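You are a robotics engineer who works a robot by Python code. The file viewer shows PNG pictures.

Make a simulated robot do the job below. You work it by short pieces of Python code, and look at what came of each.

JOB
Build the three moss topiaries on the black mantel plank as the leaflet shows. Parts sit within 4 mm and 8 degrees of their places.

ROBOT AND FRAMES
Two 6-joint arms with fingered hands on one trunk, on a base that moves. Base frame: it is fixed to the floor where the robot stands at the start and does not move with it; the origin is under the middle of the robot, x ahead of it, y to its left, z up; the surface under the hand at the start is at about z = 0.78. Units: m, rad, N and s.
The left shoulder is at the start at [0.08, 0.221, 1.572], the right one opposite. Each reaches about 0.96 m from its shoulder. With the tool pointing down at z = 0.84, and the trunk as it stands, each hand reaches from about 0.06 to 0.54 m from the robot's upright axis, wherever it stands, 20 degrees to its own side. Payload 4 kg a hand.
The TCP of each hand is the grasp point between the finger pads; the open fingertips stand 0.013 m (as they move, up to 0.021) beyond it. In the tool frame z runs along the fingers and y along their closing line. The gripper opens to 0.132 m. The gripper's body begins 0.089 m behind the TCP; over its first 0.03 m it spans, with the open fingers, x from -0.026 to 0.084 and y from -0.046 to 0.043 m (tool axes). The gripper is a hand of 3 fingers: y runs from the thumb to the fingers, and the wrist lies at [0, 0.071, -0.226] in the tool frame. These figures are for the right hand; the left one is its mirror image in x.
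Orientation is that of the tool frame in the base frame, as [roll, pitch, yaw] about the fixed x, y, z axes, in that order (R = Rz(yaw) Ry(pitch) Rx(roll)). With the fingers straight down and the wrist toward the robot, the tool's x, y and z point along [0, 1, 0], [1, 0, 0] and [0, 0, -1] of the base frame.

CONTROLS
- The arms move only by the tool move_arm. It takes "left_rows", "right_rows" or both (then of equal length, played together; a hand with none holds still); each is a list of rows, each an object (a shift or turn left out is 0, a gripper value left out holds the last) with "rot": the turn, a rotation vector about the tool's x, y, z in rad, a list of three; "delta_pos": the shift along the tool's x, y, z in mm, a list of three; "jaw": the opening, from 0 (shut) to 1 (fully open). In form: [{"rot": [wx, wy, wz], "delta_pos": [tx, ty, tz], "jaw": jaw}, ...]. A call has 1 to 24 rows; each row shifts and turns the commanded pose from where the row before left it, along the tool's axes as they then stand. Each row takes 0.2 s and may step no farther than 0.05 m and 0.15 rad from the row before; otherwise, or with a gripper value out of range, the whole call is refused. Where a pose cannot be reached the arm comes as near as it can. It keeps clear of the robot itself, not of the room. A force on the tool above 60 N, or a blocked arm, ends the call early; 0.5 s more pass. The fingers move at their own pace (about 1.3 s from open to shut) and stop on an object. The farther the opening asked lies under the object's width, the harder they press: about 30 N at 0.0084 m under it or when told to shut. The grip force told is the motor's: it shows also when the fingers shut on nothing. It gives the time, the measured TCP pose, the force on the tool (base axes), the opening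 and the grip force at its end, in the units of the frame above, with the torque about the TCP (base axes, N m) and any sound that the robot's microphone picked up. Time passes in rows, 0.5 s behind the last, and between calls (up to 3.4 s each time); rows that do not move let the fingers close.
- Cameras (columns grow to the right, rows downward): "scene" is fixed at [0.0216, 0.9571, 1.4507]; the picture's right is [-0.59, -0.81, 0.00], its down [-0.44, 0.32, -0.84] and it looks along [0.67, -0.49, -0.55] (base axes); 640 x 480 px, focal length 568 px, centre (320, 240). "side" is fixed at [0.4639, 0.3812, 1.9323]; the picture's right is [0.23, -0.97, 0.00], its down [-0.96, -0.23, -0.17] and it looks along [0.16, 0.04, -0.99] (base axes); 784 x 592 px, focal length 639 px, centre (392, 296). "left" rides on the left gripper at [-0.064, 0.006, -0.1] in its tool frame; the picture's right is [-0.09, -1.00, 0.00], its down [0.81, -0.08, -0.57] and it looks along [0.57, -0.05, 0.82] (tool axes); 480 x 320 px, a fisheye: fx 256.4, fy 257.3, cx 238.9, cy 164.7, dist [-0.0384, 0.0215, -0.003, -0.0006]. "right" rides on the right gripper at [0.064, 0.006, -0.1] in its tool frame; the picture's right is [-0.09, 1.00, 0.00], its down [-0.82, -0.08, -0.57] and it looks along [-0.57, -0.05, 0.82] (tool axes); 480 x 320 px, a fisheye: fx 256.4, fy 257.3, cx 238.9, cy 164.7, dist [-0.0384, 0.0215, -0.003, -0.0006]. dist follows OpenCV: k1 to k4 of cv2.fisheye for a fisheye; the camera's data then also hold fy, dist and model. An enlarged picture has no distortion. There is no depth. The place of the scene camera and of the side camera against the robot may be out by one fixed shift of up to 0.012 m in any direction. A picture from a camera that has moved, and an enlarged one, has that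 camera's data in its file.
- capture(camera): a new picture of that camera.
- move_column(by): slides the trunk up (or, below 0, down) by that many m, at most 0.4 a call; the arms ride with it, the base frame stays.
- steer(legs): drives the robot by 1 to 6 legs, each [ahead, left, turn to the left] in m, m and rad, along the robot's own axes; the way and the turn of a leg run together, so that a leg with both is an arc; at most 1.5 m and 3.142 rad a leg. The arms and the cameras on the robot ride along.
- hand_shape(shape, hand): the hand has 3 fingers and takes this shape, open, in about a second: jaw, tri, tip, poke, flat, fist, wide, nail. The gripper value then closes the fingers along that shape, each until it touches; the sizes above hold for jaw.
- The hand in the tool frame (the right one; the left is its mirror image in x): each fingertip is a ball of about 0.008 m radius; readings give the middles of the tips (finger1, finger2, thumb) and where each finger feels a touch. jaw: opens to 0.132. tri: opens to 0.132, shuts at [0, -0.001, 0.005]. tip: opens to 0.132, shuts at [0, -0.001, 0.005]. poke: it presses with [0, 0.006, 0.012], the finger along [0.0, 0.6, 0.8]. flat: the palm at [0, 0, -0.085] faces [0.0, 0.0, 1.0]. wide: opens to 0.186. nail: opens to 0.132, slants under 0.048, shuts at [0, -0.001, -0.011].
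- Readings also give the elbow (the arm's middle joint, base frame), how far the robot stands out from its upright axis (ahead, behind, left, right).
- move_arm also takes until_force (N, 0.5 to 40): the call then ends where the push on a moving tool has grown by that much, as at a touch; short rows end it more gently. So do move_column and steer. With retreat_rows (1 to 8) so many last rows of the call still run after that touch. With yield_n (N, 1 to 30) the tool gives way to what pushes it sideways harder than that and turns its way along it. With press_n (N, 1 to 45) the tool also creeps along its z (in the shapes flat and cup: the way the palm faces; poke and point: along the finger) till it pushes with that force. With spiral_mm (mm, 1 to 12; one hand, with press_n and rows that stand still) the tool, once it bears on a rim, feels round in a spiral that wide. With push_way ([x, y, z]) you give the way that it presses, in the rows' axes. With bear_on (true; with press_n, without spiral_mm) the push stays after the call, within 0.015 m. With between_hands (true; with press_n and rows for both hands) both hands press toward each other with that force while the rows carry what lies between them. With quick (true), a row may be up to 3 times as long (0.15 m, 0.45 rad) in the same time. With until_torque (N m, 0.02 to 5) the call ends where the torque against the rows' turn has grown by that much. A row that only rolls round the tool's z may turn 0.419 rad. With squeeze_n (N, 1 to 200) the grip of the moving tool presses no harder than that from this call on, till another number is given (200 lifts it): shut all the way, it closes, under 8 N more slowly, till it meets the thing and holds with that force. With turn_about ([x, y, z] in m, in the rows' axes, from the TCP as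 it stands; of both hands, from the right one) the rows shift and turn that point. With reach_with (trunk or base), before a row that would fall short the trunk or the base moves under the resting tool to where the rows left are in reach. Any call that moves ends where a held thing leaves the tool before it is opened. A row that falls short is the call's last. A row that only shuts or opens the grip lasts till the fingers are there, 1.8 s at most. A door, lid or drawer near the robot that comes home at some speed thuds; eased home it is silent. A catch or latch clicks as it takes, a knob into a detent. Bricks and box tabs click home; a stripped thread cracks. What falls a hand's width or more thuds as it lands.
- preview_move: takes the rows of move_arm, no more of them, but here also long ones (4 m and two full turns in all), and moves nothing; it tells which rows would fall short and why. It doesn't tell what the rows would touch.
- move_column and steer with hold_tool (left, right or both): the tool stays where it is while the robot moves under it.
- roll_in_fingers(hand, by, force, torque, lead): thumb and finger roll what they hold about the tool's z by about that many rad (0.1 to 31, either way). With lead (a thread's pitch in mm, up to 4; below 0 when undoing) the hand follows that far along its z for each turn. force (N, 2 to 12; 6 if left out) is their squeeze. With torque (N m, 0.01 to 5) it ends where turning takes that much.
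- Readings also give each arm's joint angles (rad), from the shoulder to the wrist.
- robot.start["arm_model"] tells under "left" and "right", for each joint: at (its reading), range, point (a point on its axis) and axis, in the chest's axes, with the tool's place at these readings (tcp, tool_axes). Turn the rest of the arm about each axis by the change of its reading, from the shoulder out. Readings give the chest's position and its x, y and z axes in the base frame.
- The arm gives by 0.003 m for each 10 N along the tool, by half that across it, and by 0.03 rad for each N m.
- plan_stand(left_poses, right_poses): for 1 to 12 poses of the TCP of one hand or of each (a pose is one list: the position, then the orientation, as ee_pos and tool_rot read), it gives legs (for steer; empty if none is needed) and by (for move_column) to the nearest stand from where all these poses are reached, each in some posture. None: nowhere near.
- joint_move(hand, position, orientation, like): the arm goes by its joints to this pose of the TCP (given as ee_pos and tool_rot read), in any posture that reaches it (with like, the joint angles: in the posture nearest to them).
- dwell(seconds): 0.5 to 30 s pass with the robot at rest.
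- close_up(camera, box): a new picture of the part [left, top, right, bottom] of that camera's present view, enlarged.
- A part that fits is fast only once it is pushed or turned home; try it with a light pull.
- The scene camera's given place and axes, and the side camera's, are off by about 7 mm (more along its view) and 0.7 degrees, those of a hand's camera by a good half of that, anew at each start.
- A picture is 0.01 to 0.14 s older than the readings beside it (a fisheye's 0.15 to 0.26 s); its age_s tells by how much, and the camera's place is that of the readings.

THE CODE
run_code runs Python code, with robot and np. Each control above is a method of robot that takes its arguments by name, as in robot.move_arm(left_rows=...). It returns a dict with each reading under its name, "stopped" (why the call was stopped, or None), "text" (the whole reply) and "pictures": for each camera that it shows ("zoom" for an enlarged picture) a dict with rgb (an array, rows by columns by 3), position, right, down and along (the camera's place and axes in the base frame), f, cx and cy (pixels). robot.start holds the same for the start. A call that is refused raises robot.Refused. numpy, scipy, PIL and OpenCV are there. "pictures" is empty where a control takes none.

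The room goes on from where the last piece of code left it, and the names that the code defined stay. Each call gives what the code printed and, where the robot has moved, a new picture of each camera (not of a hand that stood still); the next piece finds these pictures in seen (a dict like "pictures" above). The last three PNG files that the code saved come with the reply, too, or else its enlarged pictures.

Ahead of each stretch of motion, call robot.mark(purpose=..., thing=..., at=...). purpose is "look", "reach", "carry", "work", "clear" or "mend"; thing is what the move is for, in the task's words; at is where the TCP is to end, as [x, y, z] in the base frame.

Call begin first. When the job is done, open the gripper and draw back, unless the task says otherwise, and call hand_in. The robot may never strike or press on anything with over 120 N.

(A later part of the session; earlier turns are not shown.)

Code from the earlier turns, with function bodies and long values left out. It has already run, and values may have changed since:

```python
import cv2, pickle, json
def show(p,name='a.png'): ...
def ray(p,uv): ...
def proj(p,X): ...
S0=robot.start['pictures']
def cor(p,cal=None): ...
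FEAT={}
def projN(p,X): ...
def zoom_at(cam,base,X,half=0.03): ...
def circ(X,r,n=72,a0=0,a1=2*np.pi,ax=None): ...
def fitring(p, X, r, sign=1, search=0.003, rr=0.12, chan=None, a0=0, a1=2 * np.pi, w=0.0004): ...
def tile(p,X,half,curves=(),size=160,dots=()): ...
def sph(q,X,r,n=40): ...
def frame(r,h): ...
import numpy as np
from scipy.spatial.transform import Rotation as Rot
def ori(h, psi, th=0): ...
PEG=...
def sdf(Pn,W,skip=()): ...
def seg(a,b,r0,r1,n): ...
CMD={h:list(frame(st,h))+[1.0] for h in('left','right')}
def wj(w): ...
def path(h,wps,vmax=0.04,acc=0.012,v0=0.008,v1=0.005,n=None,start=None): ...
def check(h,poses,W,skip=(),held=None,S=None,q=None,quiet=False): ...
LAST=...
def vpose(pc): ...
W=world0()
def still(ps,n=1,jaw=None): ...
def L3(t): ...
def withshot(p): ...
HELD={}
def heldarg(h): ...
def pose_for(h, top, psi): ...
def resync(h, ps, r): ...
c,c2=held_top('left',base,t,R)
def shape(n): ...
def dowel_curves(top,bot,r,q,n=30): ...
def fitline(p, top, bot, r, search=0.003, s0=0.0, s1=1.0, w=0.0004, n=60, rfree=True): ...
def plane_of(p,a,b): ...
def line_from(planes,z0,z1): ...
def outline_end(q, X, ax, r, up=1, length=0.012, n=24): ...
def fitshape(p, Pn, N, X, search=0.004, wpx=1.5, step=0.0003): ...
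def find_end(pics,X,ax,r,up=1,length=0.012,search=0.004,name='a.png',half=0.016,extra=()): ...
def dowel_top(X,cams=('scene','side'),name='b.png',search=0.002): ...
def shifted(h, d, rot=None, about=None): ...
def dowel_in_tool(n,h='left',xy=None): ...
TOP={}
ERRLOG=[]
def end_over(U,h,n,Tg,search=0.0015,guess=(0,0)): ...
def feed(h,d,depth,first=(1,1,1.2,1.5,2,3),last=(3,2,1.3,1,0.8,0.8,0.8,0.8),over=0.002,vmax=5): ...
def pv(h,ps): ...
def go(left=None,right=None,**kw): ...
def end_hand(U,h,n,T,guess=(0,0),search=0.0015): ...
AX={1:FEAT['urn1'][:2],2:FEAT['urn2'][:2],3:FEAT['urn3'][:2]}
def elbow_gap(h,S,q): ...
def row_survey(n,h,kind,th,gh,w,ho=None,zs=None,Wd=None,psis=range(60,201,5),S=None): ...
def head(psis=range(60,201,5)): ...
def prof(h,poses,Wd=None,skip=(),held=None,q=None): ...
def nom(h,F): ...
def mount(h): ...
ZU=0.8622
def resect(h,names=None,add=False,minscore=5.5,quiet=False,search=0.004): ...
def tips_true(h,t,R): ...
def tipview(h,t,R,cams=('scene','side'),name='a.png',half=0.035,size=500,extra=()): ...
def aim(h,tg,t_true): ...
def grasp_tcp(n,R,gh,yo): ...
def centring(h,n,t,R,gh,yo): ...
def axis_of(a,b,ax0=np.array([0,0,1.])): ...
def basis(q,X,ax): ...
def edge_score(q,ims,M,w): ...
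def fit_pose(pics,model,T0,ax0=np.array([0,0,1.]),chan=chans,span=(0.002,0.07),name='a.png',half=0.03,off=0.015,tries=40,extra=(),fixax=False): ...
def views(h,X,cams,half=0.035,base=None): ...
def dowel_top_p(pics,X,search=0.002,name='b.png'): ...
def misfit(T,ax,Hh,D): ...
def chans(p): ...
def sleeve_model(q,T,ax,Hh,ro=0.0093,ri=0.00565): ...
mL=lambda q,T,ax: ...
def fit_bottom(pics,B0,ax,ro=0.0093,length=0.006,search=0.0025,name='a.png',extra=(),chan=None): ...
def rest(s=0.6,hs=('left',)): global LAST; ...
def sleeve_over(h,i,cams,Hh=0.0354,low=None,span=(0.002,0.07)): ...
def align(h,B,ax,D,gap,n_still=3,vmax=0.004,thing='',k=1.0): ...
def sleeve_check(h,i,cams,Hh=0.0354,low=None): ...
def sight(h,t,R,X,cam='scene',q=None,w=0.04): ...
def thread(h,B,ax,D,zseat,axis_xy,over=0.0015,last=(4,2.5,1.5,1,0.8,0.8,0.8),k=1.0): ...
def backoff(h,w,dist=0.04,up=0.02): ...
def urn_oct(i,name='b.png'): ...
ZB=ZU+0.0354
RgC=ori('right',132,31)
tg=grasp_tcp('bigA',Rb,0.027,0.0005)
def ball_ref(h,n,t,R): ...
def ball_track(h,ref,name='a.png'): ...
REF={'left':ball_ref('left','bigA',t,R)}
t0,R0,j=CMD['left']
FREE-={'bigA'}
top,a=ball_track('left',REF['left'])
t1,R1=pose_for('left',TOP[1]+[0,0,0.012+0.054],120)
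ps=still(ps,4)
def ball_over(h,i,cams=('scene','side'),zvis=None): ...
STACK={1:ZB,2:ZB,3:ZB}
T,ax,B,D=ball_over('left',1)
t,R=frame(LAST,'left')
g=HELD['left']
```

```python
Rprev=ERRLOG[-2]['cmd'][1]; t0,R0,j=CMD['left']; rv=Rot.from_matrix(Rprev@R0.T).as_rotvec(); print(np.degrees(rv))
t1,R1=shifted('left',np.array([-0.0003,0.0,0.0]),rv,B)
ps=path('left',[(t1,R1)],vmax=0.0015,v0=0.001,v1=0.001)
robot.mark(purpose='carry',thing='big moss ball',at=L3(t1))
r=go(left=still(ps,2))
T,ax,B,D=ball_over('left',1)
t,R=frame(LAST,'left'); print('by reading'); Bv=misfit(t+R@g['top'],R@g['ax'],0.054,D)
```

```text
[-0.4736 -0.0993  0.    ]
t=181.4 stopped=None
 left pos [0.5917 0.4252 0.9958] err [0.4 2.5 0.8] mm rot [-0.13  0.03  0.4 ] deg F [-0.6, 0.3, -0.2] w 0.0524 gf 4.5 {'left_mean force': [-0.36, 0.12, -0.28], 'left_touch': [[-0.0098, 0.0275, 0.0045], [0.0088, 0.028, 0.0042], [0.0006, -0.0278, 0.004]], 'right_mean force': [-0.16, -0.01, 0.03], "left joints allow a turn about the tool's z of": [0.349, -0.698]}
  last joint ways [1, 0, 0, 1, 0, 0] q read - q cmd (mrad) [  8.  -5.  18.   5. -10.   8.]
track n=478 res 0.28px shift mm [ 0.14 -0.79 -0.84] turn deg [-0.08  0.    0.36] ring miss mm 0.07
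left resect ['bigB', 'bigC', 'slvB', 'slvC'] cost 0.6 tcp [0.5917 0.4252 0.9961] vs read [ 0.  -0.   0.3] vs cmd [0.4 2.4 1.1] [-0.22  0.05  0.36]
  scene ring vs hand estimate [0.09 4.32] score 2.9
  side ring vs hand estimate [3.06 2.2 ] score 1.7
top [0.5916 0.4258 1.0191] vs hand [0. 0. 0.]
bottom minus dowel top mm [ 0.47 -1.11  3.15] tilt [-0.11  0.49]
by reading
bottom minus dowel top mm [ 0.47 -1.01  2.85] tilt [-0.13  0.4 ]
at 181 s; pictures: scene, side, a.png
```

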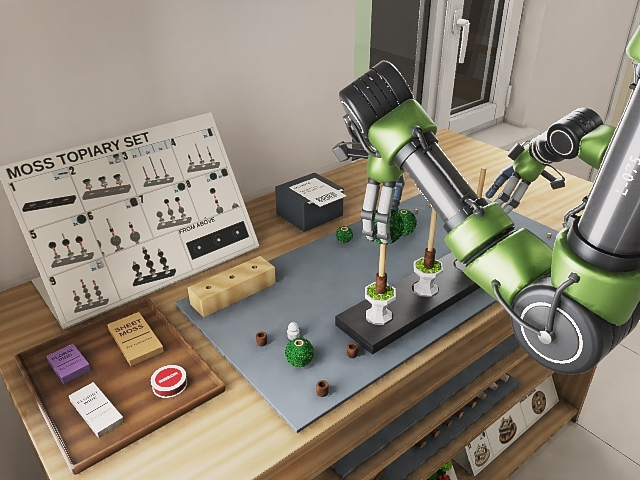

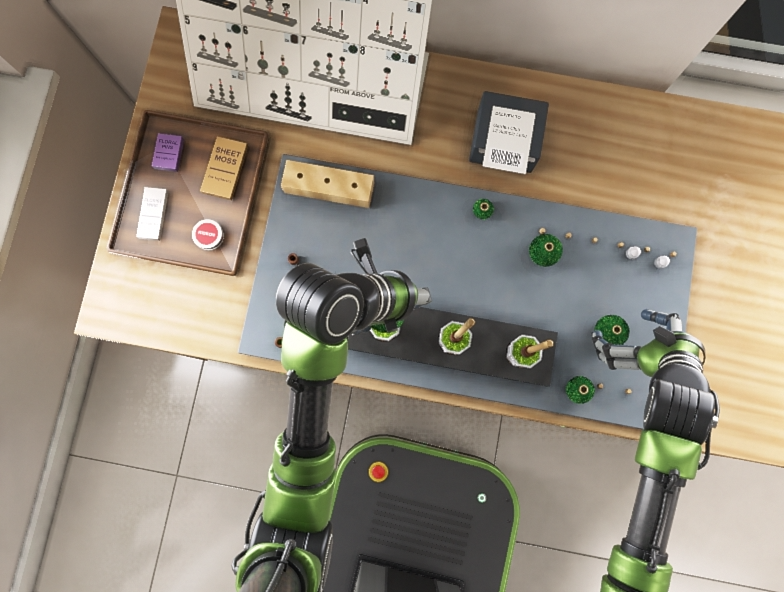

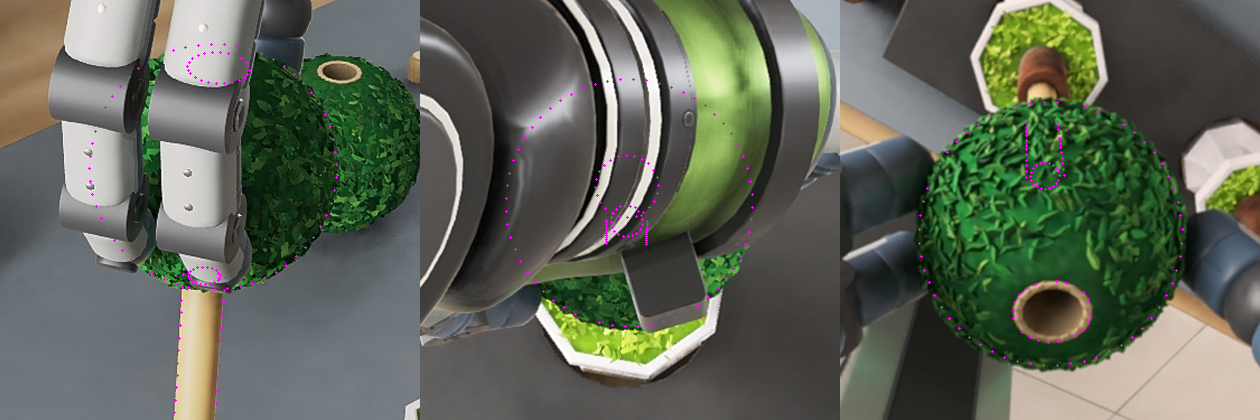

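```python
AX[1]=np.array([0.5905,0.4276]); AX[3]=np.array([0.6014,0.1878])
Bc=np.r_[D[:2]+0.75*(B-D)[:2],B[2]]
ps=thread('left',Bc,ax,D,ZB,AX[1],k=0); print(len(ps)); cs=prof('left',ps,held=heldarg('left'))
robot.mark(purpose='carry',thing='big moss ball',at=L3(ps[-1][0]))
r=go(left=ps,until_force=2); resync('left',ps,r)
def seated(h,i,zexp):
    top,a=ball_track(h,REF[h],None); t,R=frame(LAST,h); base,tv,Rv=resect(h,quiet=True); X=0.5*(t+R@top+tv+Rv@top)
    print('ball top',X,'minus expected mm',np.round((X-np.r_[AX[i],zexp])*1000,1))
    show(np.hstack([tile(p,X-[0,0,0.025],0.055,[],420) for p in views(h,X-[0,0,0.025],('scene','side',h),0.06,base)]),'a.png'); return X
X=seated('left',1,ZB+0.054)
```

```text
23
30:dS 29 28 27 26 25 22 21 21 21 21 21 21 21 21 21 21 21 21 21 21 21 21
t=186.4 stopped=None
 left pos [0.5908 0.4254 0.929 ] err [0.4 1.1 2.9] mm rot [-0.1  -0.02  0.4 ] deg F [-0.3, 0.6, 1.2] w 0.0523 gf 4.8 {'left_touch': [[-0.0102, 0.0268, 0.0036], [0.0089, 0.028, 0.0045], [0.0019, -0.0279, 0.0043]], "left joints allow a turn about the tool's z of": [0.698, -0.698]}
  last joint ways [1, -1, -1, -1, 1, -1] q read - q cmd (mrad) [ 4. -5. 20.  1. -9. 12.]
track n=482 res 0.28px shift mm [ 0.17 -0.82 -1.08] turn deg [-0.18  0.05  0.42] ring miss mm 0.07
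ball top [0.5909 0.426  0.9517] minus expected mm [ 0.4 -1.6  0.1]
at 186 s; pictures: scene, left, side, a.png
```

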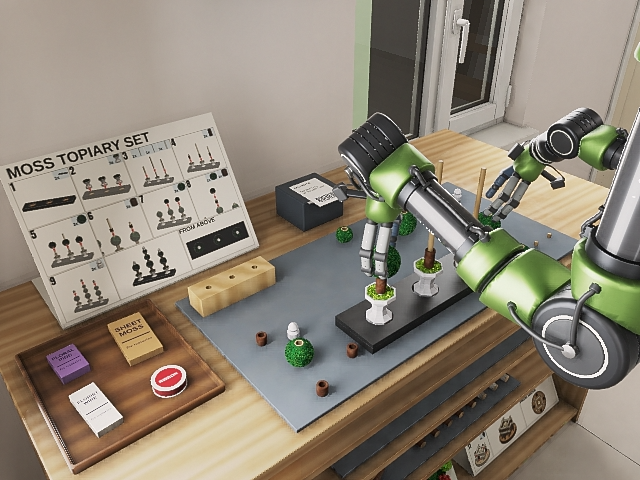

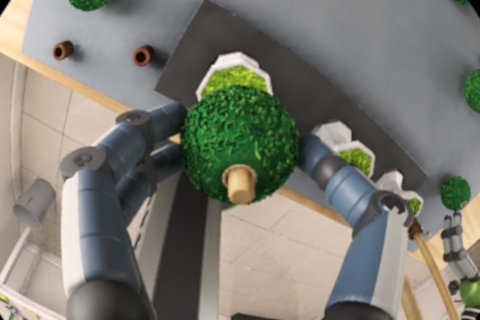

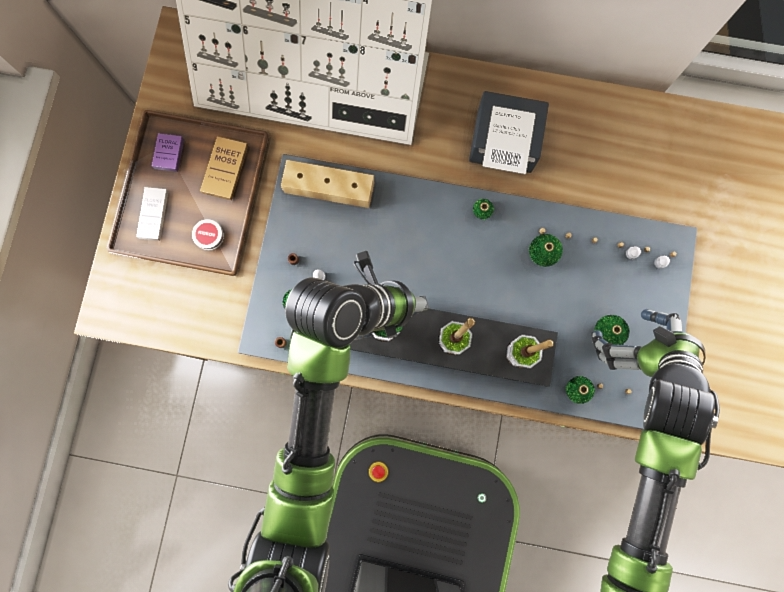

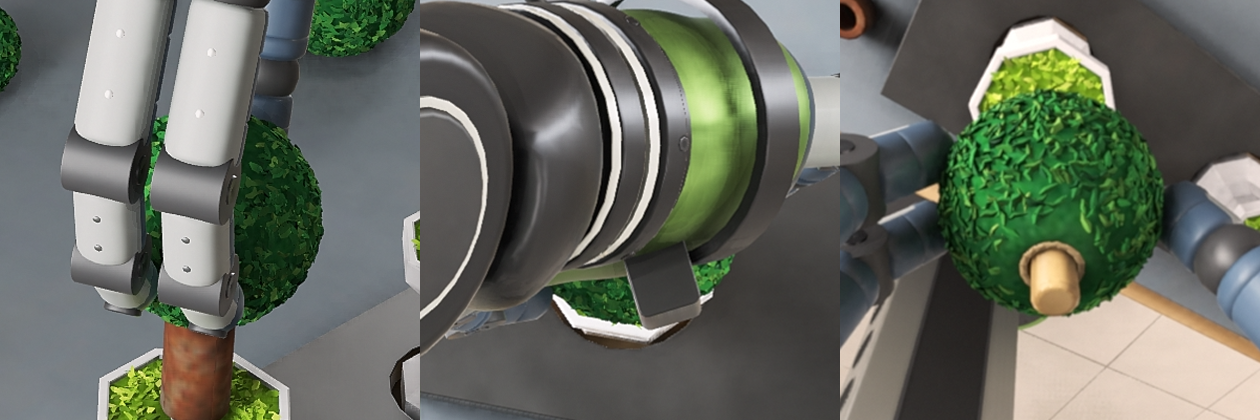

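```python
print('CMD',CMD);print('HELD',HELD);print('W',W);print('FEAT',FEAT);print('FREE',FREE);print('PEG',PEG);print('STACK',STACK,'TOP',TOP)
a=robot.capture(camera='scene')['pictures']['scene']; b=robot.capture(camera='side')['pictures']['side']
show(a,'a.png');show(b,'b.png')
```

```text
CMD {'left': [array([0.5904, 0.4243, 0.9261]), array([[-0.866 , -0.5   ,  0.0057],
       [-0.5   ,  0.8659, -0.0128],
       [ 0.0014, -0.014 , -0.9999]]), np.float64(0.0)], 'right': [array([0.6757, 0.0402, 0.869 ]), array([[-0.637 , -0.6691,  0.3827],
       [-0.5736,  0.7431,  0.3446],
       [-0.515 ,  0.    , -0.8572]]), np.float64(0.5757575757575757)]}
HELD {'right': {'n': 'slvL2', 'top': array([-0.0066,  0.0012, -0.0082]), 'ax': array([-0.4644, -0.0083, -0.8856]), 'th': 30}, 'left': {'n': 'bigA', 'top': array([-0.0002,  0.0002, -0.023 ]), 'ax': array([ 0.0014, -0.0085, -1.    ]), 'th': 0}}
W {'urnA': array([0.5902, 0.4277, 0.8024]), 'urnB': array([0.5964, 0.3071, 0.8024]), 'urnC': array([0.6015, 0.1881, 0.8025]), 'dS': array([0.5902, 0.4277, 0.8123]), 'dM': array([0.6015, 0.1881, 0.8125]), 'dL': array([0.5964, 0.3071, 0.8121]), 'slvL1': array([0.5902, 0.4277, 0.8622]), 'slvL2': array([0.5964, 0.3071, 0.8622]), 'slvL3': array([0.6015, 0.1881, 0.8622]), 'bigA': array([0.7024, 0.402 , 0.788 ]), 'bigB': array([0.7917, 0.1816, 0.788 ]), 'bigC': array([0.676 , 0.0412, 0.788 ]), 'slvA': array([0.6738, 0.6187, 0.788 ]), 'slvB': array([0.5227, 0.6015, 0.7881]), 'slvC': array([0.5598, 0.5124, 0.7881]), 'medA': array([0.5985, 0.5918, 0.7878]), 'medB': array([0.5643, 0.074 , 0.7878]), 'small': array([0.8444, 0.3049, 0.788 ]), 'finA': array([0.6552, 0.5659, 0.788 ]), 'finB': array([0.8293, 0.0234, 0.7879]), 'finC': array([ 0.8245, -0.0298,  0.7879])}
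FEAT {'bigA': array([0.7024, 0.402 , 0.842 ]), 'bigB': array([0.7917, 0.1816, 0.842 ]), 'bigC': array([0.676 , 0.0412, 0.842 ]), 'dL': array([0.8223, 0.5904, 1.0457]), 'dM': array([0.8249, 0.5405, 0.9974]), 'dS': array([0.8199, 0.6406, 0.9378]), 'finA': array([0.6552, 0.5659, 0.819 ]), 'finB': array([0.8293, 0.0234, 0.8189]), 'finC': array([ 0.8245, -0.0298,  0.8189]), 'hole1': array([0.59  , 0.4277, 0.8095]), 'hole2': array([0.5963, 0.3079, 0.8095]), 'hole3': array([0.6025, 0.188 , 0.8095]), 'matBL': array([0.8661, 0.6921, 0.7875]), 'matBR': array([ 0.9064, -0.0857,  0.7875]), 'matFL': array([0.4879, 0.6722, 0.7875]), 'matFR': array([ 0.5287, -0.1052,  0.7875]), 'medA': array([0.5985, 0.5918, 0.8298]), 'medB': array([0.5643, 0.074 , 0.8298]), 'slvA': array([0.6738, 0.6187, 0.8062]), 'slvB': array([0.5227, 0.6015, 0.8063]), 'slvC': array([0.5598, 0.5124, 0.8063]), 'slvL1': array([0.6941, 0.278 , 0.8233]), 'slvL2': array([0.7431, 0.0931, 0.8234]), 'slvL3': array([ 0.5931, -0.0425,  0.8233]), 'small': array([0.8444, 0.3049, 0.818 ]), 'urnA': array([0.7605, 0.6438, 0.8482]), 'urnB': array([0.8274, 0.4665, 0.8483]), 'urnC': array([0.757 , 0.2797, 0.8482]), 'urn3': array([0.6015, 0.1881, 0.8623]), 'urn2': array([0.5964, 0.3071, 0.862 ]), 'urn1': array([0.5902, 0.4277, 0.8622]), 'urn3b': array([0.6008, 0.1878, 0.862 ])}
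FREE {'slvA', 'bigC', 'medA', 'slvB', 'dS', 'finC', 'finB', 'finA', 'dL', 'bigB', 'small', 'slvC', 'medB', 'dM'}
PEG [(0.8307, 0.1947), (0.833, 0.1465), (0.835, 0.0975), (0.8375, 0.0497), (0.84, 0.0012), (0.843, -0.046), (0.579, 0.0385), (0.5815, -0.0088), (0.5835, -0.0575)]
STACK {1: 0.8976, 2: 0.8976, 3: 0.8976} TOP {3: array([0.5992, 0.1873, 1.0219]), 2: array([0.5961, 0.307 , 1.0698]), 1: array([0.5913, 0.4264, 0.9619])}
at 186 s; pictures: a.png, b.png
```

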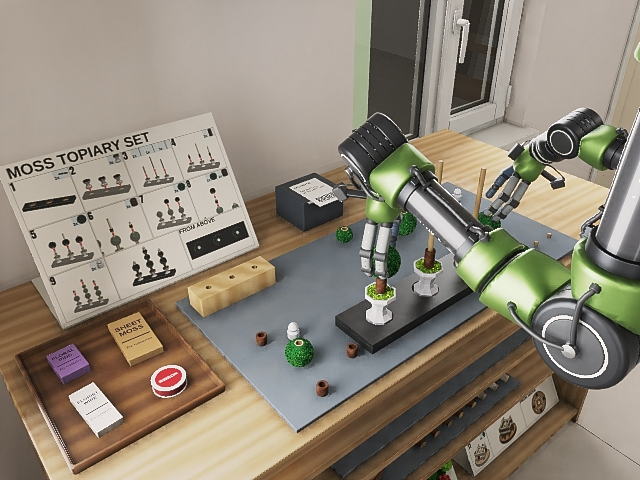

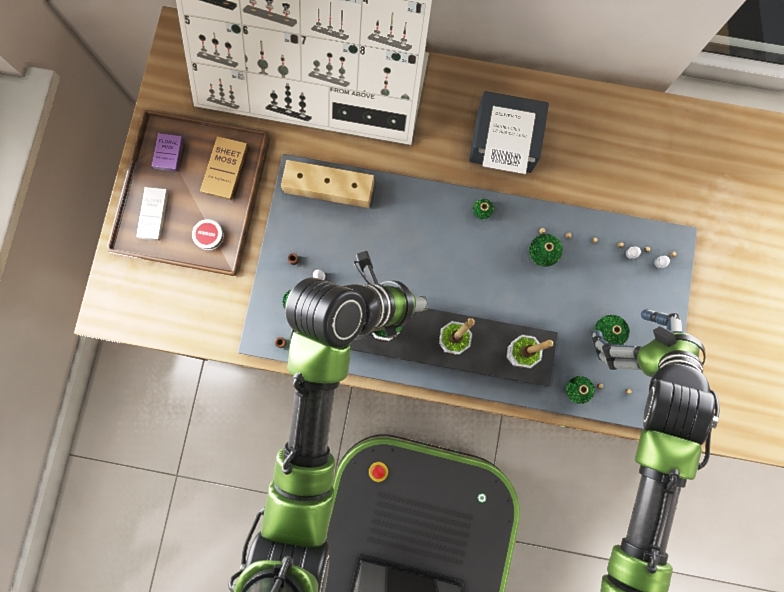

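```python
W['bigA']=np.r_[AX[1],ZB]; STACK[1]=0.9516
head()
W6=dict(W); W6['bigC']=np.r_[AX[3],ZB]; W6['bigB']=np.r_[AX[2],ZB]
for n in('slvC','slvB','slvA'): row_survey(n,'left','pick',0,0.0115,0.032,Wd=W6)
for th in(0,30):
    row_survey('slvC','left','put',th,0.0115,0.032,3,0.9516,Wd=W6)
    row_survey('slvB','left','put',th,0.0115,0.032,2,0.9516,Wd=W6)
for n in('slvC','slvB','slvA'): row_survey(n,'left','pick',30,0.0115,0.032,Wd=W6)
for n,psi in(('slvC',165),('slvB',130),('slvB',150),('slvA',130)):
    R=ori('left',psi,0); t=grasp_tcp(n,R,0.0115,0.0016)+[0,0,0.05]
    print(n,psi,[round(sight('left',t,R,X)[0]*1000) for X in(TOP[2],TOP[3],TOP[2]+[0,0,0.05],TOP[3]+[0,0,0.05],np.r_[AX[3],0.93],np.r_[AX[2],0.93],FEAT['bigC'])])
```

```text
60  65  70  75  80  85  90  95 100 105 110 115 120 125 130 135 140 145 150 155 160 165 170 175 180 185 190 195 200
slvC  l pick   0  J6  J6  J6  J6  J6 -11 -11 -11 -11 -11 -11 -10  -9  -8  -6  -5  -3  -2   0   1   3   6   8   7   5  J7  J7  -1  -3
slvB  l pick   0  J6  J6  J6  J6  J6  J6  J6  J6  J6  37  34  31  28  25  23  20  17  15  12  10   9   8   7   7   8   9  10  12  J7
slvA  l pick   0  J6  J6  J6  J6  J6   2   4   7   9  12  15  18  22  25  28  26  24  21  18  16  14  12  11  10   9   9  10  J7  J7
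slvC  l put3   0  J6  J6   4   4   4   4   4   4   4   4   4   4   4   4   4  J7  J7  J7  J7  J7   4   4   3   3   3   3   3   3   3
slvB  l put2   0  J6  J6  J6  J6  J6  J6  J6  J6  J6 -16 -16 -16 -16 -16 -16 -16 -16  J7  J7  J7  J7  J7  J7 -16 -16 -16 -16 -16 -16
slvC  l put3  30  J6  J6  J6  J6  J6  J6   3   3   3   3   3   3   3   3  J7  J7  J7  J7  J7  J7   3   3  -4 -13 -18 -12  -2   3   3
slvB  l put2  30  J6  J6  J6  J6  J6  J6  J6  J6  J6  J6  J6  J6   3   3  J7  J7  J7  J7  J7  J7  J7  J7  J7   3   3   3   3   3   3
slvC  l pick  30  J6  J6  J6  J6  J6  J6  J6  J6  J6  J6  J6  -9  -7  -6  -5  -3   0   1   2   4   6   8  10   9   7   5   3   1  J7
slvB  l pick  30  J6  J6  J6  J6  J6  J6  J6  J6  J6  J6  J6  J6  J6  J6   7   5   3   2   2   3   4   5   7   9  11  14  16  19  21
slvA  l pick  30   .   .   .   .   .   .   .   .   .   .   .   .   .   .   .  14  14  15  16  18  19  20  19  17  16  14  13  12  12
slvC 165 [32, 55, 62, 85, 3, -35, 5]
slvB 130 [83, 76, 113, 76, 33, 3, 36]
slvB 150 [82, 80, 112, 85, 32, 3, 32]
slvA 130 [31, -6, 38, -4, -27, -25, -40]
at 186 s; pictures: none, as the robot has not moved
```

```python
FREE-={'dS','dM','dL'}
base,t,R=resect('right'); d=centring('right','bigC',t,R,0.027,0.0005)
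tgC=aim('right',grasp_tcp('bigC',RgC,0.027,0.0005),t); print(tgC,CMD['right'][0])
psR=path('right',[(tgC,RgC)],vmax=0.014,acc=0.005,v0=0.005,v1=0.003); print(len(psR)); prof('right',psR,skip=('bigC',))
prof('right',psR[-3:],skip=('mat','table'))
RsB=ori('left',130,0); hovB=grasp_tcp('slvB',RsB,0.0115,0.0016)+[0,0,0.04]
t0,R0,_=CMD['left']; st=(t0,R0,wj(0.074))
psL=[st]+path('left',[(t0+[0,0,0.075],R0,wj(0.074),0.02),(np.r_[0.535,0.58,0.975],RsB,wj(0.04),0.05),(hovB,RsB,wj(0.032))],vmax=0.035,acc=0.012,start=st)
print(len(psL)); prof('left',psL,skip=('bigA',)); prof('left',psL[:8],skip=())
print(pv('left',psL))
show(np.zeros((8,8,3)))
```

```text
right resect ['bigB', 'bigC', 'medB'] cost 2.5 tcp [0.6757 0.0381 0.8673] vs read [-0.3  0.2  0.4] vs cmd [-0.  -2.1 -1.7] [-0.1   0.5   0.14]
to go (across, along closing, up) mm [  0.1   1.3 -48.3]
[0.6745 0.0412 0.8208] [0.6757 0.0402 0.869 ]
5
52:medB 43:mat 29 19 14
10:bigC 7 7
14
30:dS 30 30 39 23 22 50 80 99 105 77:medA 52 37:slvB 28
5:bigA 6 17 39:dS 23 22 44:bigA 70
True
at 186 s; pictures: scene, side, a.png
```

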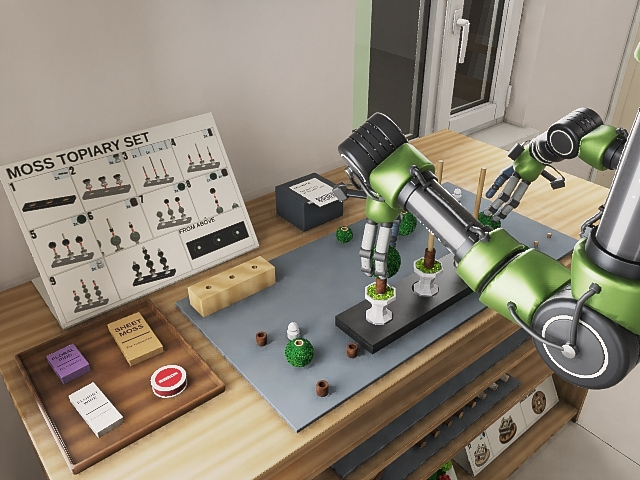

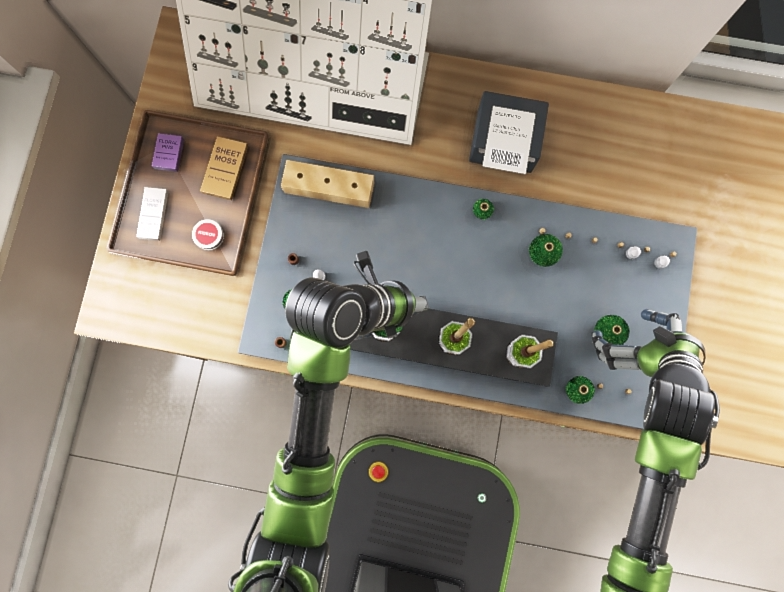

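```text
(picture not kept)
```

```python
robot.mark(purpose='clear',thing='big moss ball on the left topiary',at=L3(t0))
r=go(left=psL[:1])
robot.mark(purpose='reach',thing='short sleeve',at=L3(hovB))
r=go(left=psL[1:]); HELD.pop('left',None)
robot.mark(purpose='reach',thing='big moss ball',at=L3(tgC))
r=go(right=still(psR,3))
base,t,R=resect('right'); d=centring('right','bigC',t,R,0.027,0.0005)
REF['right']=ball_ref('right','bigC',t,R)
show(np.hstack([tile(p,np.r_[AX[1],0.91],0.07,[],500) for p in views('left',np.r_[AX[1],0.91],('scene','side'),0.07)]),'a.png')
```

```text
t=187.5 stopped=None
 left pos [0.5909 0.4252 0.9285] err [0.5 0.9 2.4] mm rot [-0.13  0.03  0.4 ] deg F [0.0, -0.6, 0.2] w 0.0723 gf 0.0 {'left_mean force': [-0.23, 0.13, 0.66], 'right_mean force': [0.06, -0.05, 0.08], "left joints allow a turn about the tool's z of": [0.698, -0.698]}
  last joint ways [0, 0, 0, 0, 0, 0] q read - q cmd (mrad) [ 3. -5. 20.  1. -9. 10.]
t=190.7 stopped=None
 left pos [0.5237 0.6011 0.8421] err [-0.   0.9 -2.2] mm rot [-0.55  0.06  0.09] deg F [0.8, -0.3, -0.8] w 0.0317 gf 0.0 {"left joints allow a turn about the tool's z of": [0.524, -1.047]}
  last joint ways [1, -1, -1, -1, 1, -1] q read - q cmd (mrad) [ 12.  -2.   6.   9. -12.  -2.]
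t=192.3 stopped=None
 right pos [0.6733 0.0405 0.82  ] err [-1.2 -0.7 -0.8] mm rot [-0.11  0.68  0.25] deg F [-0.2, -0.6, 0.1] w 0.0763 gf 0.0 {'left_mean force': [0.18, -0.18, 0.27], 'right_mean force': [0.15, -0.05, -0.23], "right joints allow a turn about the tool's z of": [5.585, -0.349]}
  last joint ways [0, 1, -1, -1, 1, 1] q read - q cmd (mrad) [  5.  -8.  19.  13. -14. -19.]
right resect ['bigC'] cost 0.7 tcp [0.6741 0.0404 0.82  ] vs read [ 0.8 -0.1  0. ] vs cmd [-0.4 -0.8 -0.8] [-0.14  0.51  0.14]
to go (across, along closing, up) mm [ 0.5 -1.2 -0.9]
ring in tool [-0.012  -0.0003 -0.019 ] from map [-0.0128 -0.0006 -0.018 ] score 8.1
at 192 s; pictures: scene, right, left, side, a.png
```

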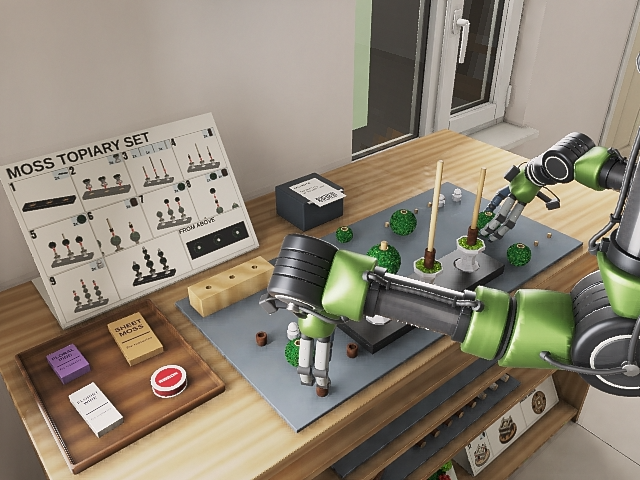

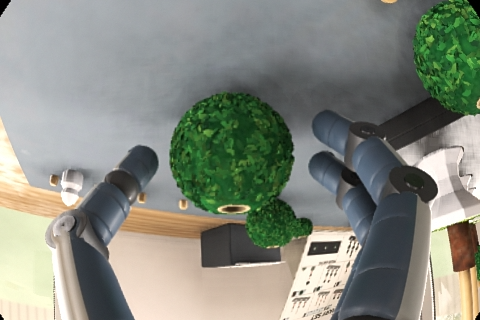

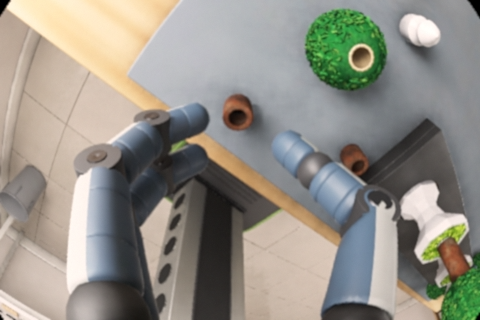

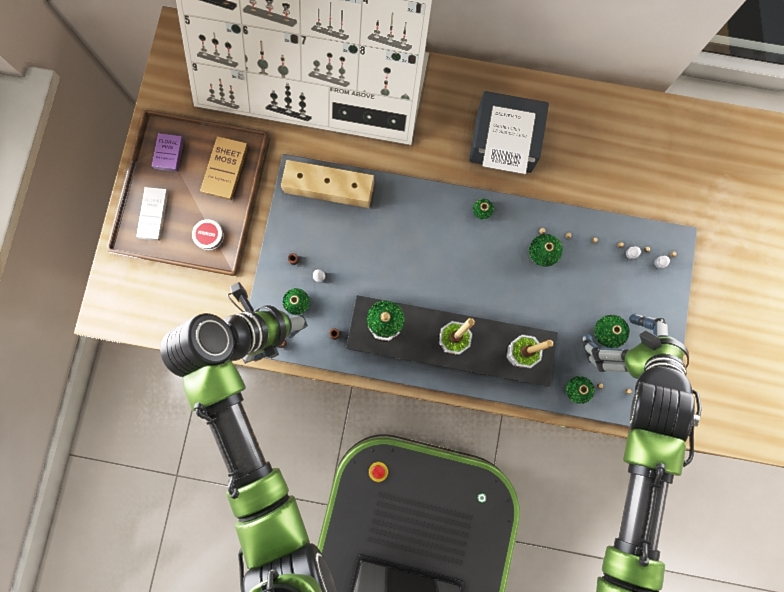

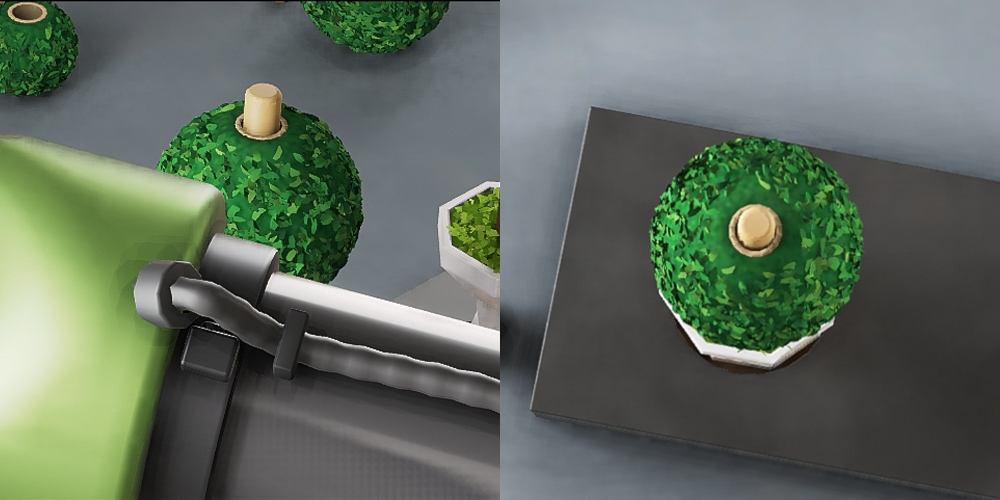

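```python
TOP[3]=dowel_top(TOP[3],name=None); TOP[2]=dowel_top(TOP[2],name=None); TOP[1]=dowel_top(TOP[1],name=None)
robot.mark(purpose='reach',thing='big moss ball',at=L3(CMD['right'][0]))
t0,R0,_=CMD['right']; r=go(right=[(t0,R0,0.0)],squeeze_n=5)
FREE.discard('bigC')
top,a=ball_track('right',REF['right']); HELD['right']=dict(n='bigC',top=top,ax=a,th=31)
print(HELD['right'])
head(); row_survey('bigC','right','put',31,0.027,0.072,3,ZB)
```

```text
dowel top [0.5994 0.1873 1.0218] miss [0.13 0.13]
dowel top [0.5961 0.307  1.0698] miss [0.14 0.14]
dowel top [0.5917 0.4255 0.9619] miss [0.26 0.26]
t=194.0 stopped=None
 right pos [0.6733 0.0404 0.82  ] err [-1.2 -0.8 -0.8] mm rot [-0.11  0.68  0.25] deg F [-0.3, 0.1, 0.2] w 0.0518 gf 4.9 {'left_mean force': [0.11, -0.19, -0.18], 'right_mean force': [0.06, 0.04, 0.01], 'right_touch': [[0.0102, 0.0277, 0.0046], [-0.0091, 0.0284, 0.0054], [0.0006, -0.0269, 0.0038]], "right joints allow a turn about the tool's z of": [5.585, -0.349]}
  last joint ways [0, 0, 0, 0, 0, 0] q read - q cmd (mrad) [  5.  -8.  19.  13. -14. -19.]
track n=500 res 0.06px shift mm [-0.04  1.36 -0.6 ] turn deg [0.58 0.16 0.2 ] ring miss mm 0.02
{'n': 'bigC', 'top': array([-0.013 ,  0.0011, -0.0187]), 'ax': array([-0.5104,  0.0112, -0.8599]), 'th': 31}
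                  60  65  70  75  80  85  90  95 100 105 110 115 120 125 130 135 140 145 150 155 160 165 170 175 180 185 190 195 200
bigC  r put3  31  J6  J6  J6  J6  J6  J6  J6  J6  J6  22  22  22  22  22  22  22  22  22  22  22  22  22  22  22  22  22  J7  J7  J7
at 194 s; pictures: scene, right, side, a.png
```

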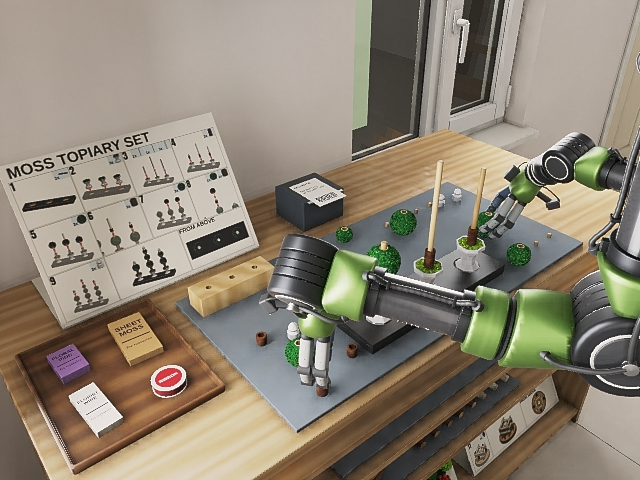

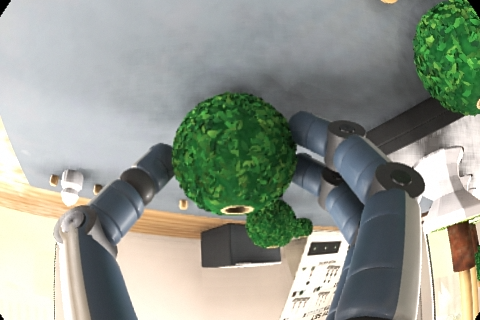

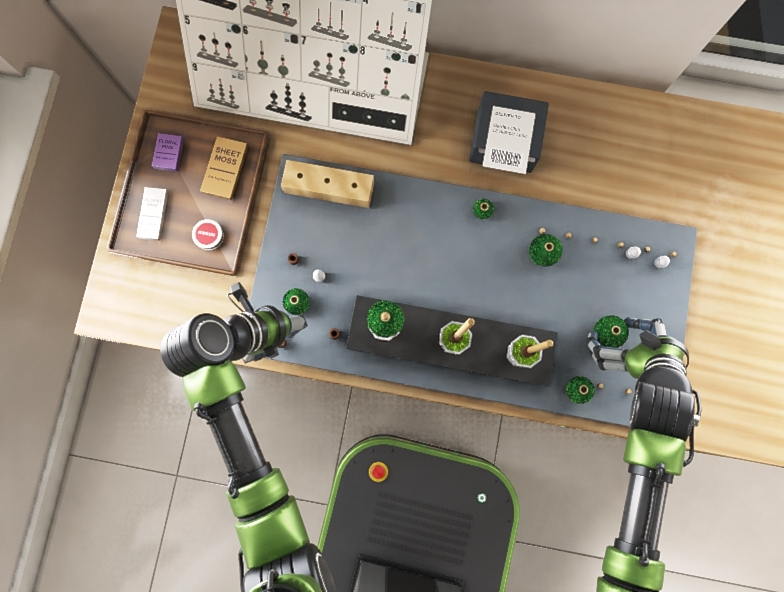

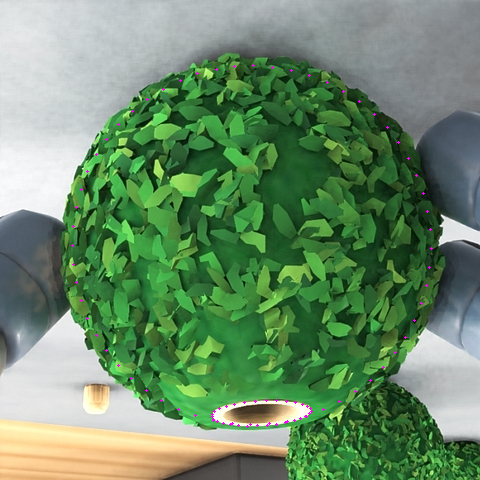

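```python
def carry_to(h,i,psi,gap,via,bias=(0,0,0),rb=(0,0,0),vmax=0.04,acc=0.012):
    g=HELD[h]; Hh=shape(g['n'])[2]; t1,R1=pose_for(h,TOP[i]+[0,0,gap+Hh],psi)
    R1=Rot.from_rotvec(np.radians(rb)).as_matrix()@R1; t1=t1+np.array(bias)/1000
    wps=[(v[0](t1) if callable(v[0]) else v[0],R1 if v[1]=='end' else v[1],None,v[2]) for v in via]+[(t1,R1)]
    ps=path(h,wps,vmax=vmax,acc=acc,v0=0.006,v1=0.003); return ps,t1,R1
def heldprof(h,ps,Wd=None,skip=()):
    n,off,ax=heldarg(h); k_,r,hh=shape(n); out=[];last=None;cs=[]
    for t,R,j in ps:
        b=t+R@off; a=R@ax; Sp=seg(b+a*min(r,hh/2),b+a*max(hh-r,hh/2),r,r,max(2,int(hh/0.008)))
        o=sdf(Sp[:,:3],Wd or W,tuple(skip)+(n,)); c,k=min(((v-r).min(),k) for k,v in o.items()); out.append('%d%s'%(c*1000,'' if k==last else ':'+k)); last=k; cs.append(c)
    print('held',' '.join(out)); return np.array(cs)
t0,R0,_=CMD['right']
ps,t1,R1=carry_to('right',3,140,0.008,[(t0+[0,0,0.06],R0,0.04),(lambda t:t+[0.025,-0.055,0.015],'end',0.05),(lambda t:t+[0,0,0.012],'end',0.01)],bias=(0.8,1.2,0.5),rb=(0.1,-0.5,0))
print(len(ps),t1); c1=prof('right',ps,held=heldarg('right')); c2=heldprof('right',ps); check('right',ps,W,held=heldarg('right'),skip=('bigC',))
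if c1.min()>0.008 and c2[1:].min()>0.004:
    robot.mark(purpose='carry',thing='big moss ball',at=L3(t1)); r=go(right=still(ps,4))
    X2,ax,B,D=ball_over('right',3)
```

```text
Traceback (most recent call last):
  File "code116", line 13, in <module>
    ps,t1,R1=carry_to('right',3,140,0.008,[(t0+[0,0,0.06],R0,0.04),(lambda t:t+[0.025,-0.055,0.015],'end',0.05),(lambda t:t+[0,0,0.012],'end',0.01)],bias=(0.8,1.2,0.5),rb=(0.1,-0.5,0))
             ~~~~~~~~^^^^^^^^^^^^^^^^^^^^^^^^^^^^^^^^^^^^^^^^^^^^^^^^^^^^^^^^^^^^^^^^^^^^^^^^^^^^^^^^^^^^^^^^^^^^^^^^^^^^^^^^^^^^^^^^^^^^^^^^^^^^^^^^^^^^^^^^^^^^^^^^^^^^^^^^^^^^^^^^^^^
  File "code116", line 4, in carry_to
    wps=[(v[0](t1) if callable(v[0]) else v[0],R1 if v[1]=='end' else v[1],None,v[2]) for v in via]+[(t1,R1)]
                                                     ^^^^^^^^^^^
ValueError: The truth value of an array with more than one element is ambiguous. Use a.any() or a.all()
at 194 s; pictures: none, as the robot has not moved
```

```python
def carry_to(h,i,psi,gap,via,bias=(0,0,0),rb=(0,0,0),vmax=0.04,acc=0.012):
    g=HELD[h]; Hh=shape(g['n'])[2]; t1,R1=pose_for(h,TOP[i]+[0,0,gap+Hh],psi)
    R1=Rot.from_rotvec(np.radians(rb)).as_matrix()@R1; t1=t1+np.array(bias)/1000
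    wps=[(v[0](t1) if callable(v[0]) else v[0],R1 if isinstance(v[1],str) else v[1],None,v[2]) for v in via]+[(t1,R1)]
    ps=path(h,wps,vmax=vmax,acc=acc,v0=0.006,v1=0.003); return ps,t1,R1
t0,R0,_=CMD['right']
ps,t1,R1=carry_to('right',3,140,0.008,[(t0+[0,0,0.06],R0,0.04),(lambda t:t+[0.025,-0.055,0.015],'end',0.05),(lambda t:t+[0,0,0.012],'end',0.01)],bias=(0.8,1.2,0.5),rb=(0.1,-0.5,0))
print(len(ps),t1); c1=prof('right',ps,held=heldarg('right')); c2=heldprof('right',ps); check('right',ps,W,held=heldarg('right'),skip=('bigC',))
if c1.min()>0.008 and c2[1:].min()>0.004:
    robot.mark(purpose='carry',thing='big moss ball',at=L3(t1)); r=go(right=still(ps,4))
    X2,ax,B,D=ball_over('right',3)
```

```text
12 [0.5997 0.1867 1.0616]
25:mat 47 69:medB 85:dM 68 51 37 36 39 39 40 35
held 9:mat 32 63 93:medB 89:dM 71 53 41 31 18 12 5
right n=12 ikerr 0.0000 margin 0.17(J4@9) dq 0.11 clear 22mm dM@11 held 5mm dM@11 q [-0.44 -0.12  0.    2.38 -0.43 -1.51 -1.95]
t=197.3 stopped=None
 right pos [0.599  0.1848 1.0571] err [-0.7 -1.9 -4.5] mm rot [-0.12  0.62  0.14] deg F [-0.1, 0.3, -0.1] w 0.0519 gf 5.3 {'left_mean force': [0.15, -0.05, -0.19], 'right_mean force': [-0.12, -0.06, -0.14], 'right_touch': [[0.009, 0.0278, 0.0047], [-0.0088, 0.0278, 0.0045], [0.001, -0.027, 0.0037]], "right joints allow a turn about the tool's z of": [0.698, -0.873]}
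  last joint ways [-1, -1, -1, -1, 1, 1] q read - q cmd (mrad) [  4.  -8.  12.   6.  -7. -11.]
track n=499 res 0.09px shift mm [-0.11  1.87 -0.74] turn deg [ 0.44 -0.01  0.32] ring miss mm 0.01
right resect ['bigB', 'slvB', 'slvC', 'small'] cost 0.6 tcp [0.5989 0.1851 1.0579] vs read [-0.1  0.3  0.8] vs cmd [-0.8 -1.6 -3.7] [-0.16  0.55  0.26]
shaft offset in hand picture mm -0.01 0.07 score 8.7
  scene ring vs hand estimate [0.21 0.12] score 6.9
  side ring vs hand estimate [-0.1  0.1] score 9.0
top [0.5989 0.1871 1.0807] vs hand [-0.04  0.04 -0.02]
bottom minus dowel top mm [-0.51  0.02  4.93] tilt [ 0.09 -0.2 ]
at 197 s; pictures: scene, right, side, a.png
```

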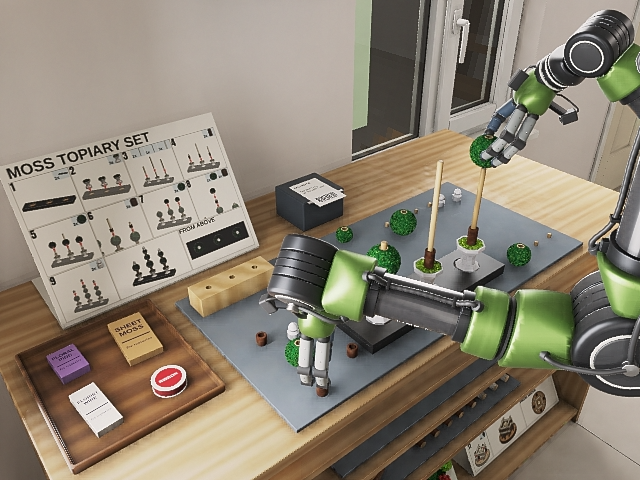

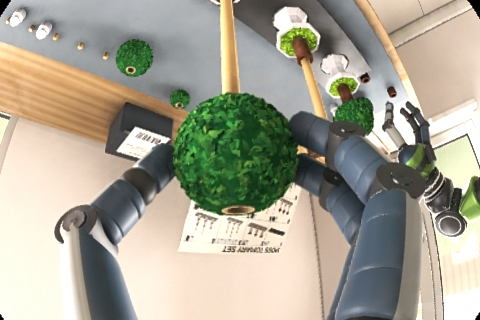

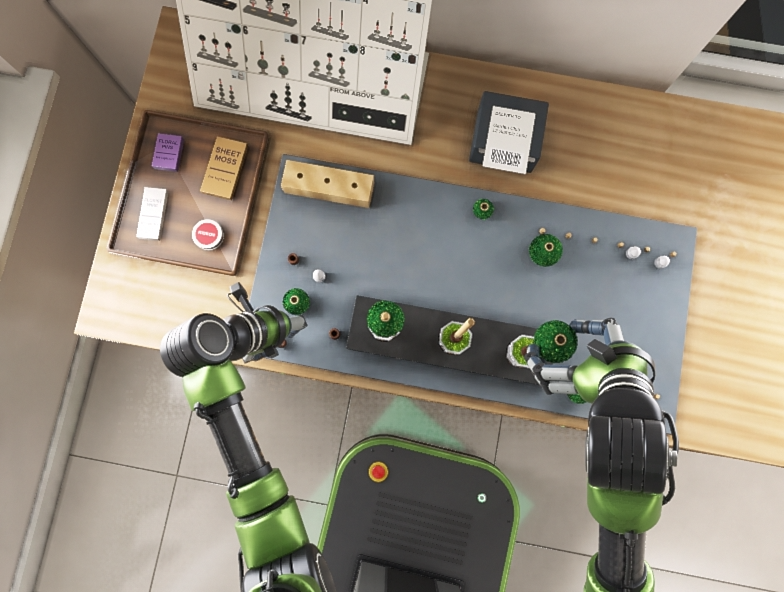

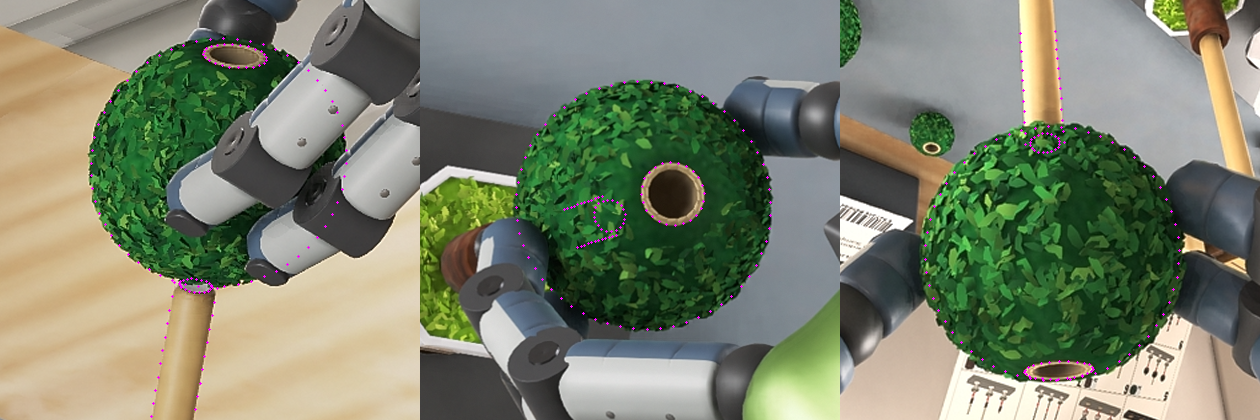

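```python
ps=thread('right',B,ax,D,ZB,np.array(AX[3])+[0.002,0.001],over=0.004,k=0,last=(4,2.5,1.5,1.2,1,1,1))
print(len(ps),np.round(np.diff([CMD['right'][0][2]]+[p[0][2] for p in ps])*1000,1)); c1=prof('right',ps,held=heldarg('right'))
if c1.min()>0.005:
    robot.mark(purpose='carry',thing='big moss ball',at=L3(ps[-1][0])); r=go(right=ps,until_force=2); resync('right',ps,r)
    X=seated('right',3,0.9516)
```

```text
24 [ -1.7  -1.7  -1.3  -1.3  -1.5  -2.   -3.   -5.  -11.5 -11.5 -11.5 -11.5 -11.5 -11.5 -11.5 -11.5 -11.5  -4.   -2.5  -1.5  -1.2  -1.   -1.   -1. ]
34:dM 33 32 31 30 29 28 26 23 23 23 23 23 22 22 22 22 22 22 22 21 20 19 19
t=204.8 stopped=None
 right pos [0.6028 0.1868 0.9289] err [-0.7 -1.1  0.4] mm rot [-0.12  0.62  0.14] deg F [-0.9, 1.0, 1.8] w 0.0519 gf 5.2 {'right_touch': [[0.0104, 0.0283, 0.0048], [-0.009, 0.0276, 0.004], [0.0008, -0.0269, 0.0041]], "right joints allow a turn about the tool's z of": [1.222, -0.873]}
  last joint ways [0, -1, -1, -1, 1, 1] q read - q cmd (mrad) [  6.  -7.  16.  12.  -9. -17.]
track n=498 res 0.09px shift mm [-0.07  1.87 -0.78] turn deg [0.36 0.72 0.45] ring miss mm 0.02
ball top [0.6032 0.189  0.9517] minus expected mm [1.8 1.2 0.1]
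at 205 s; pictures: scene, right, side, a.png
```

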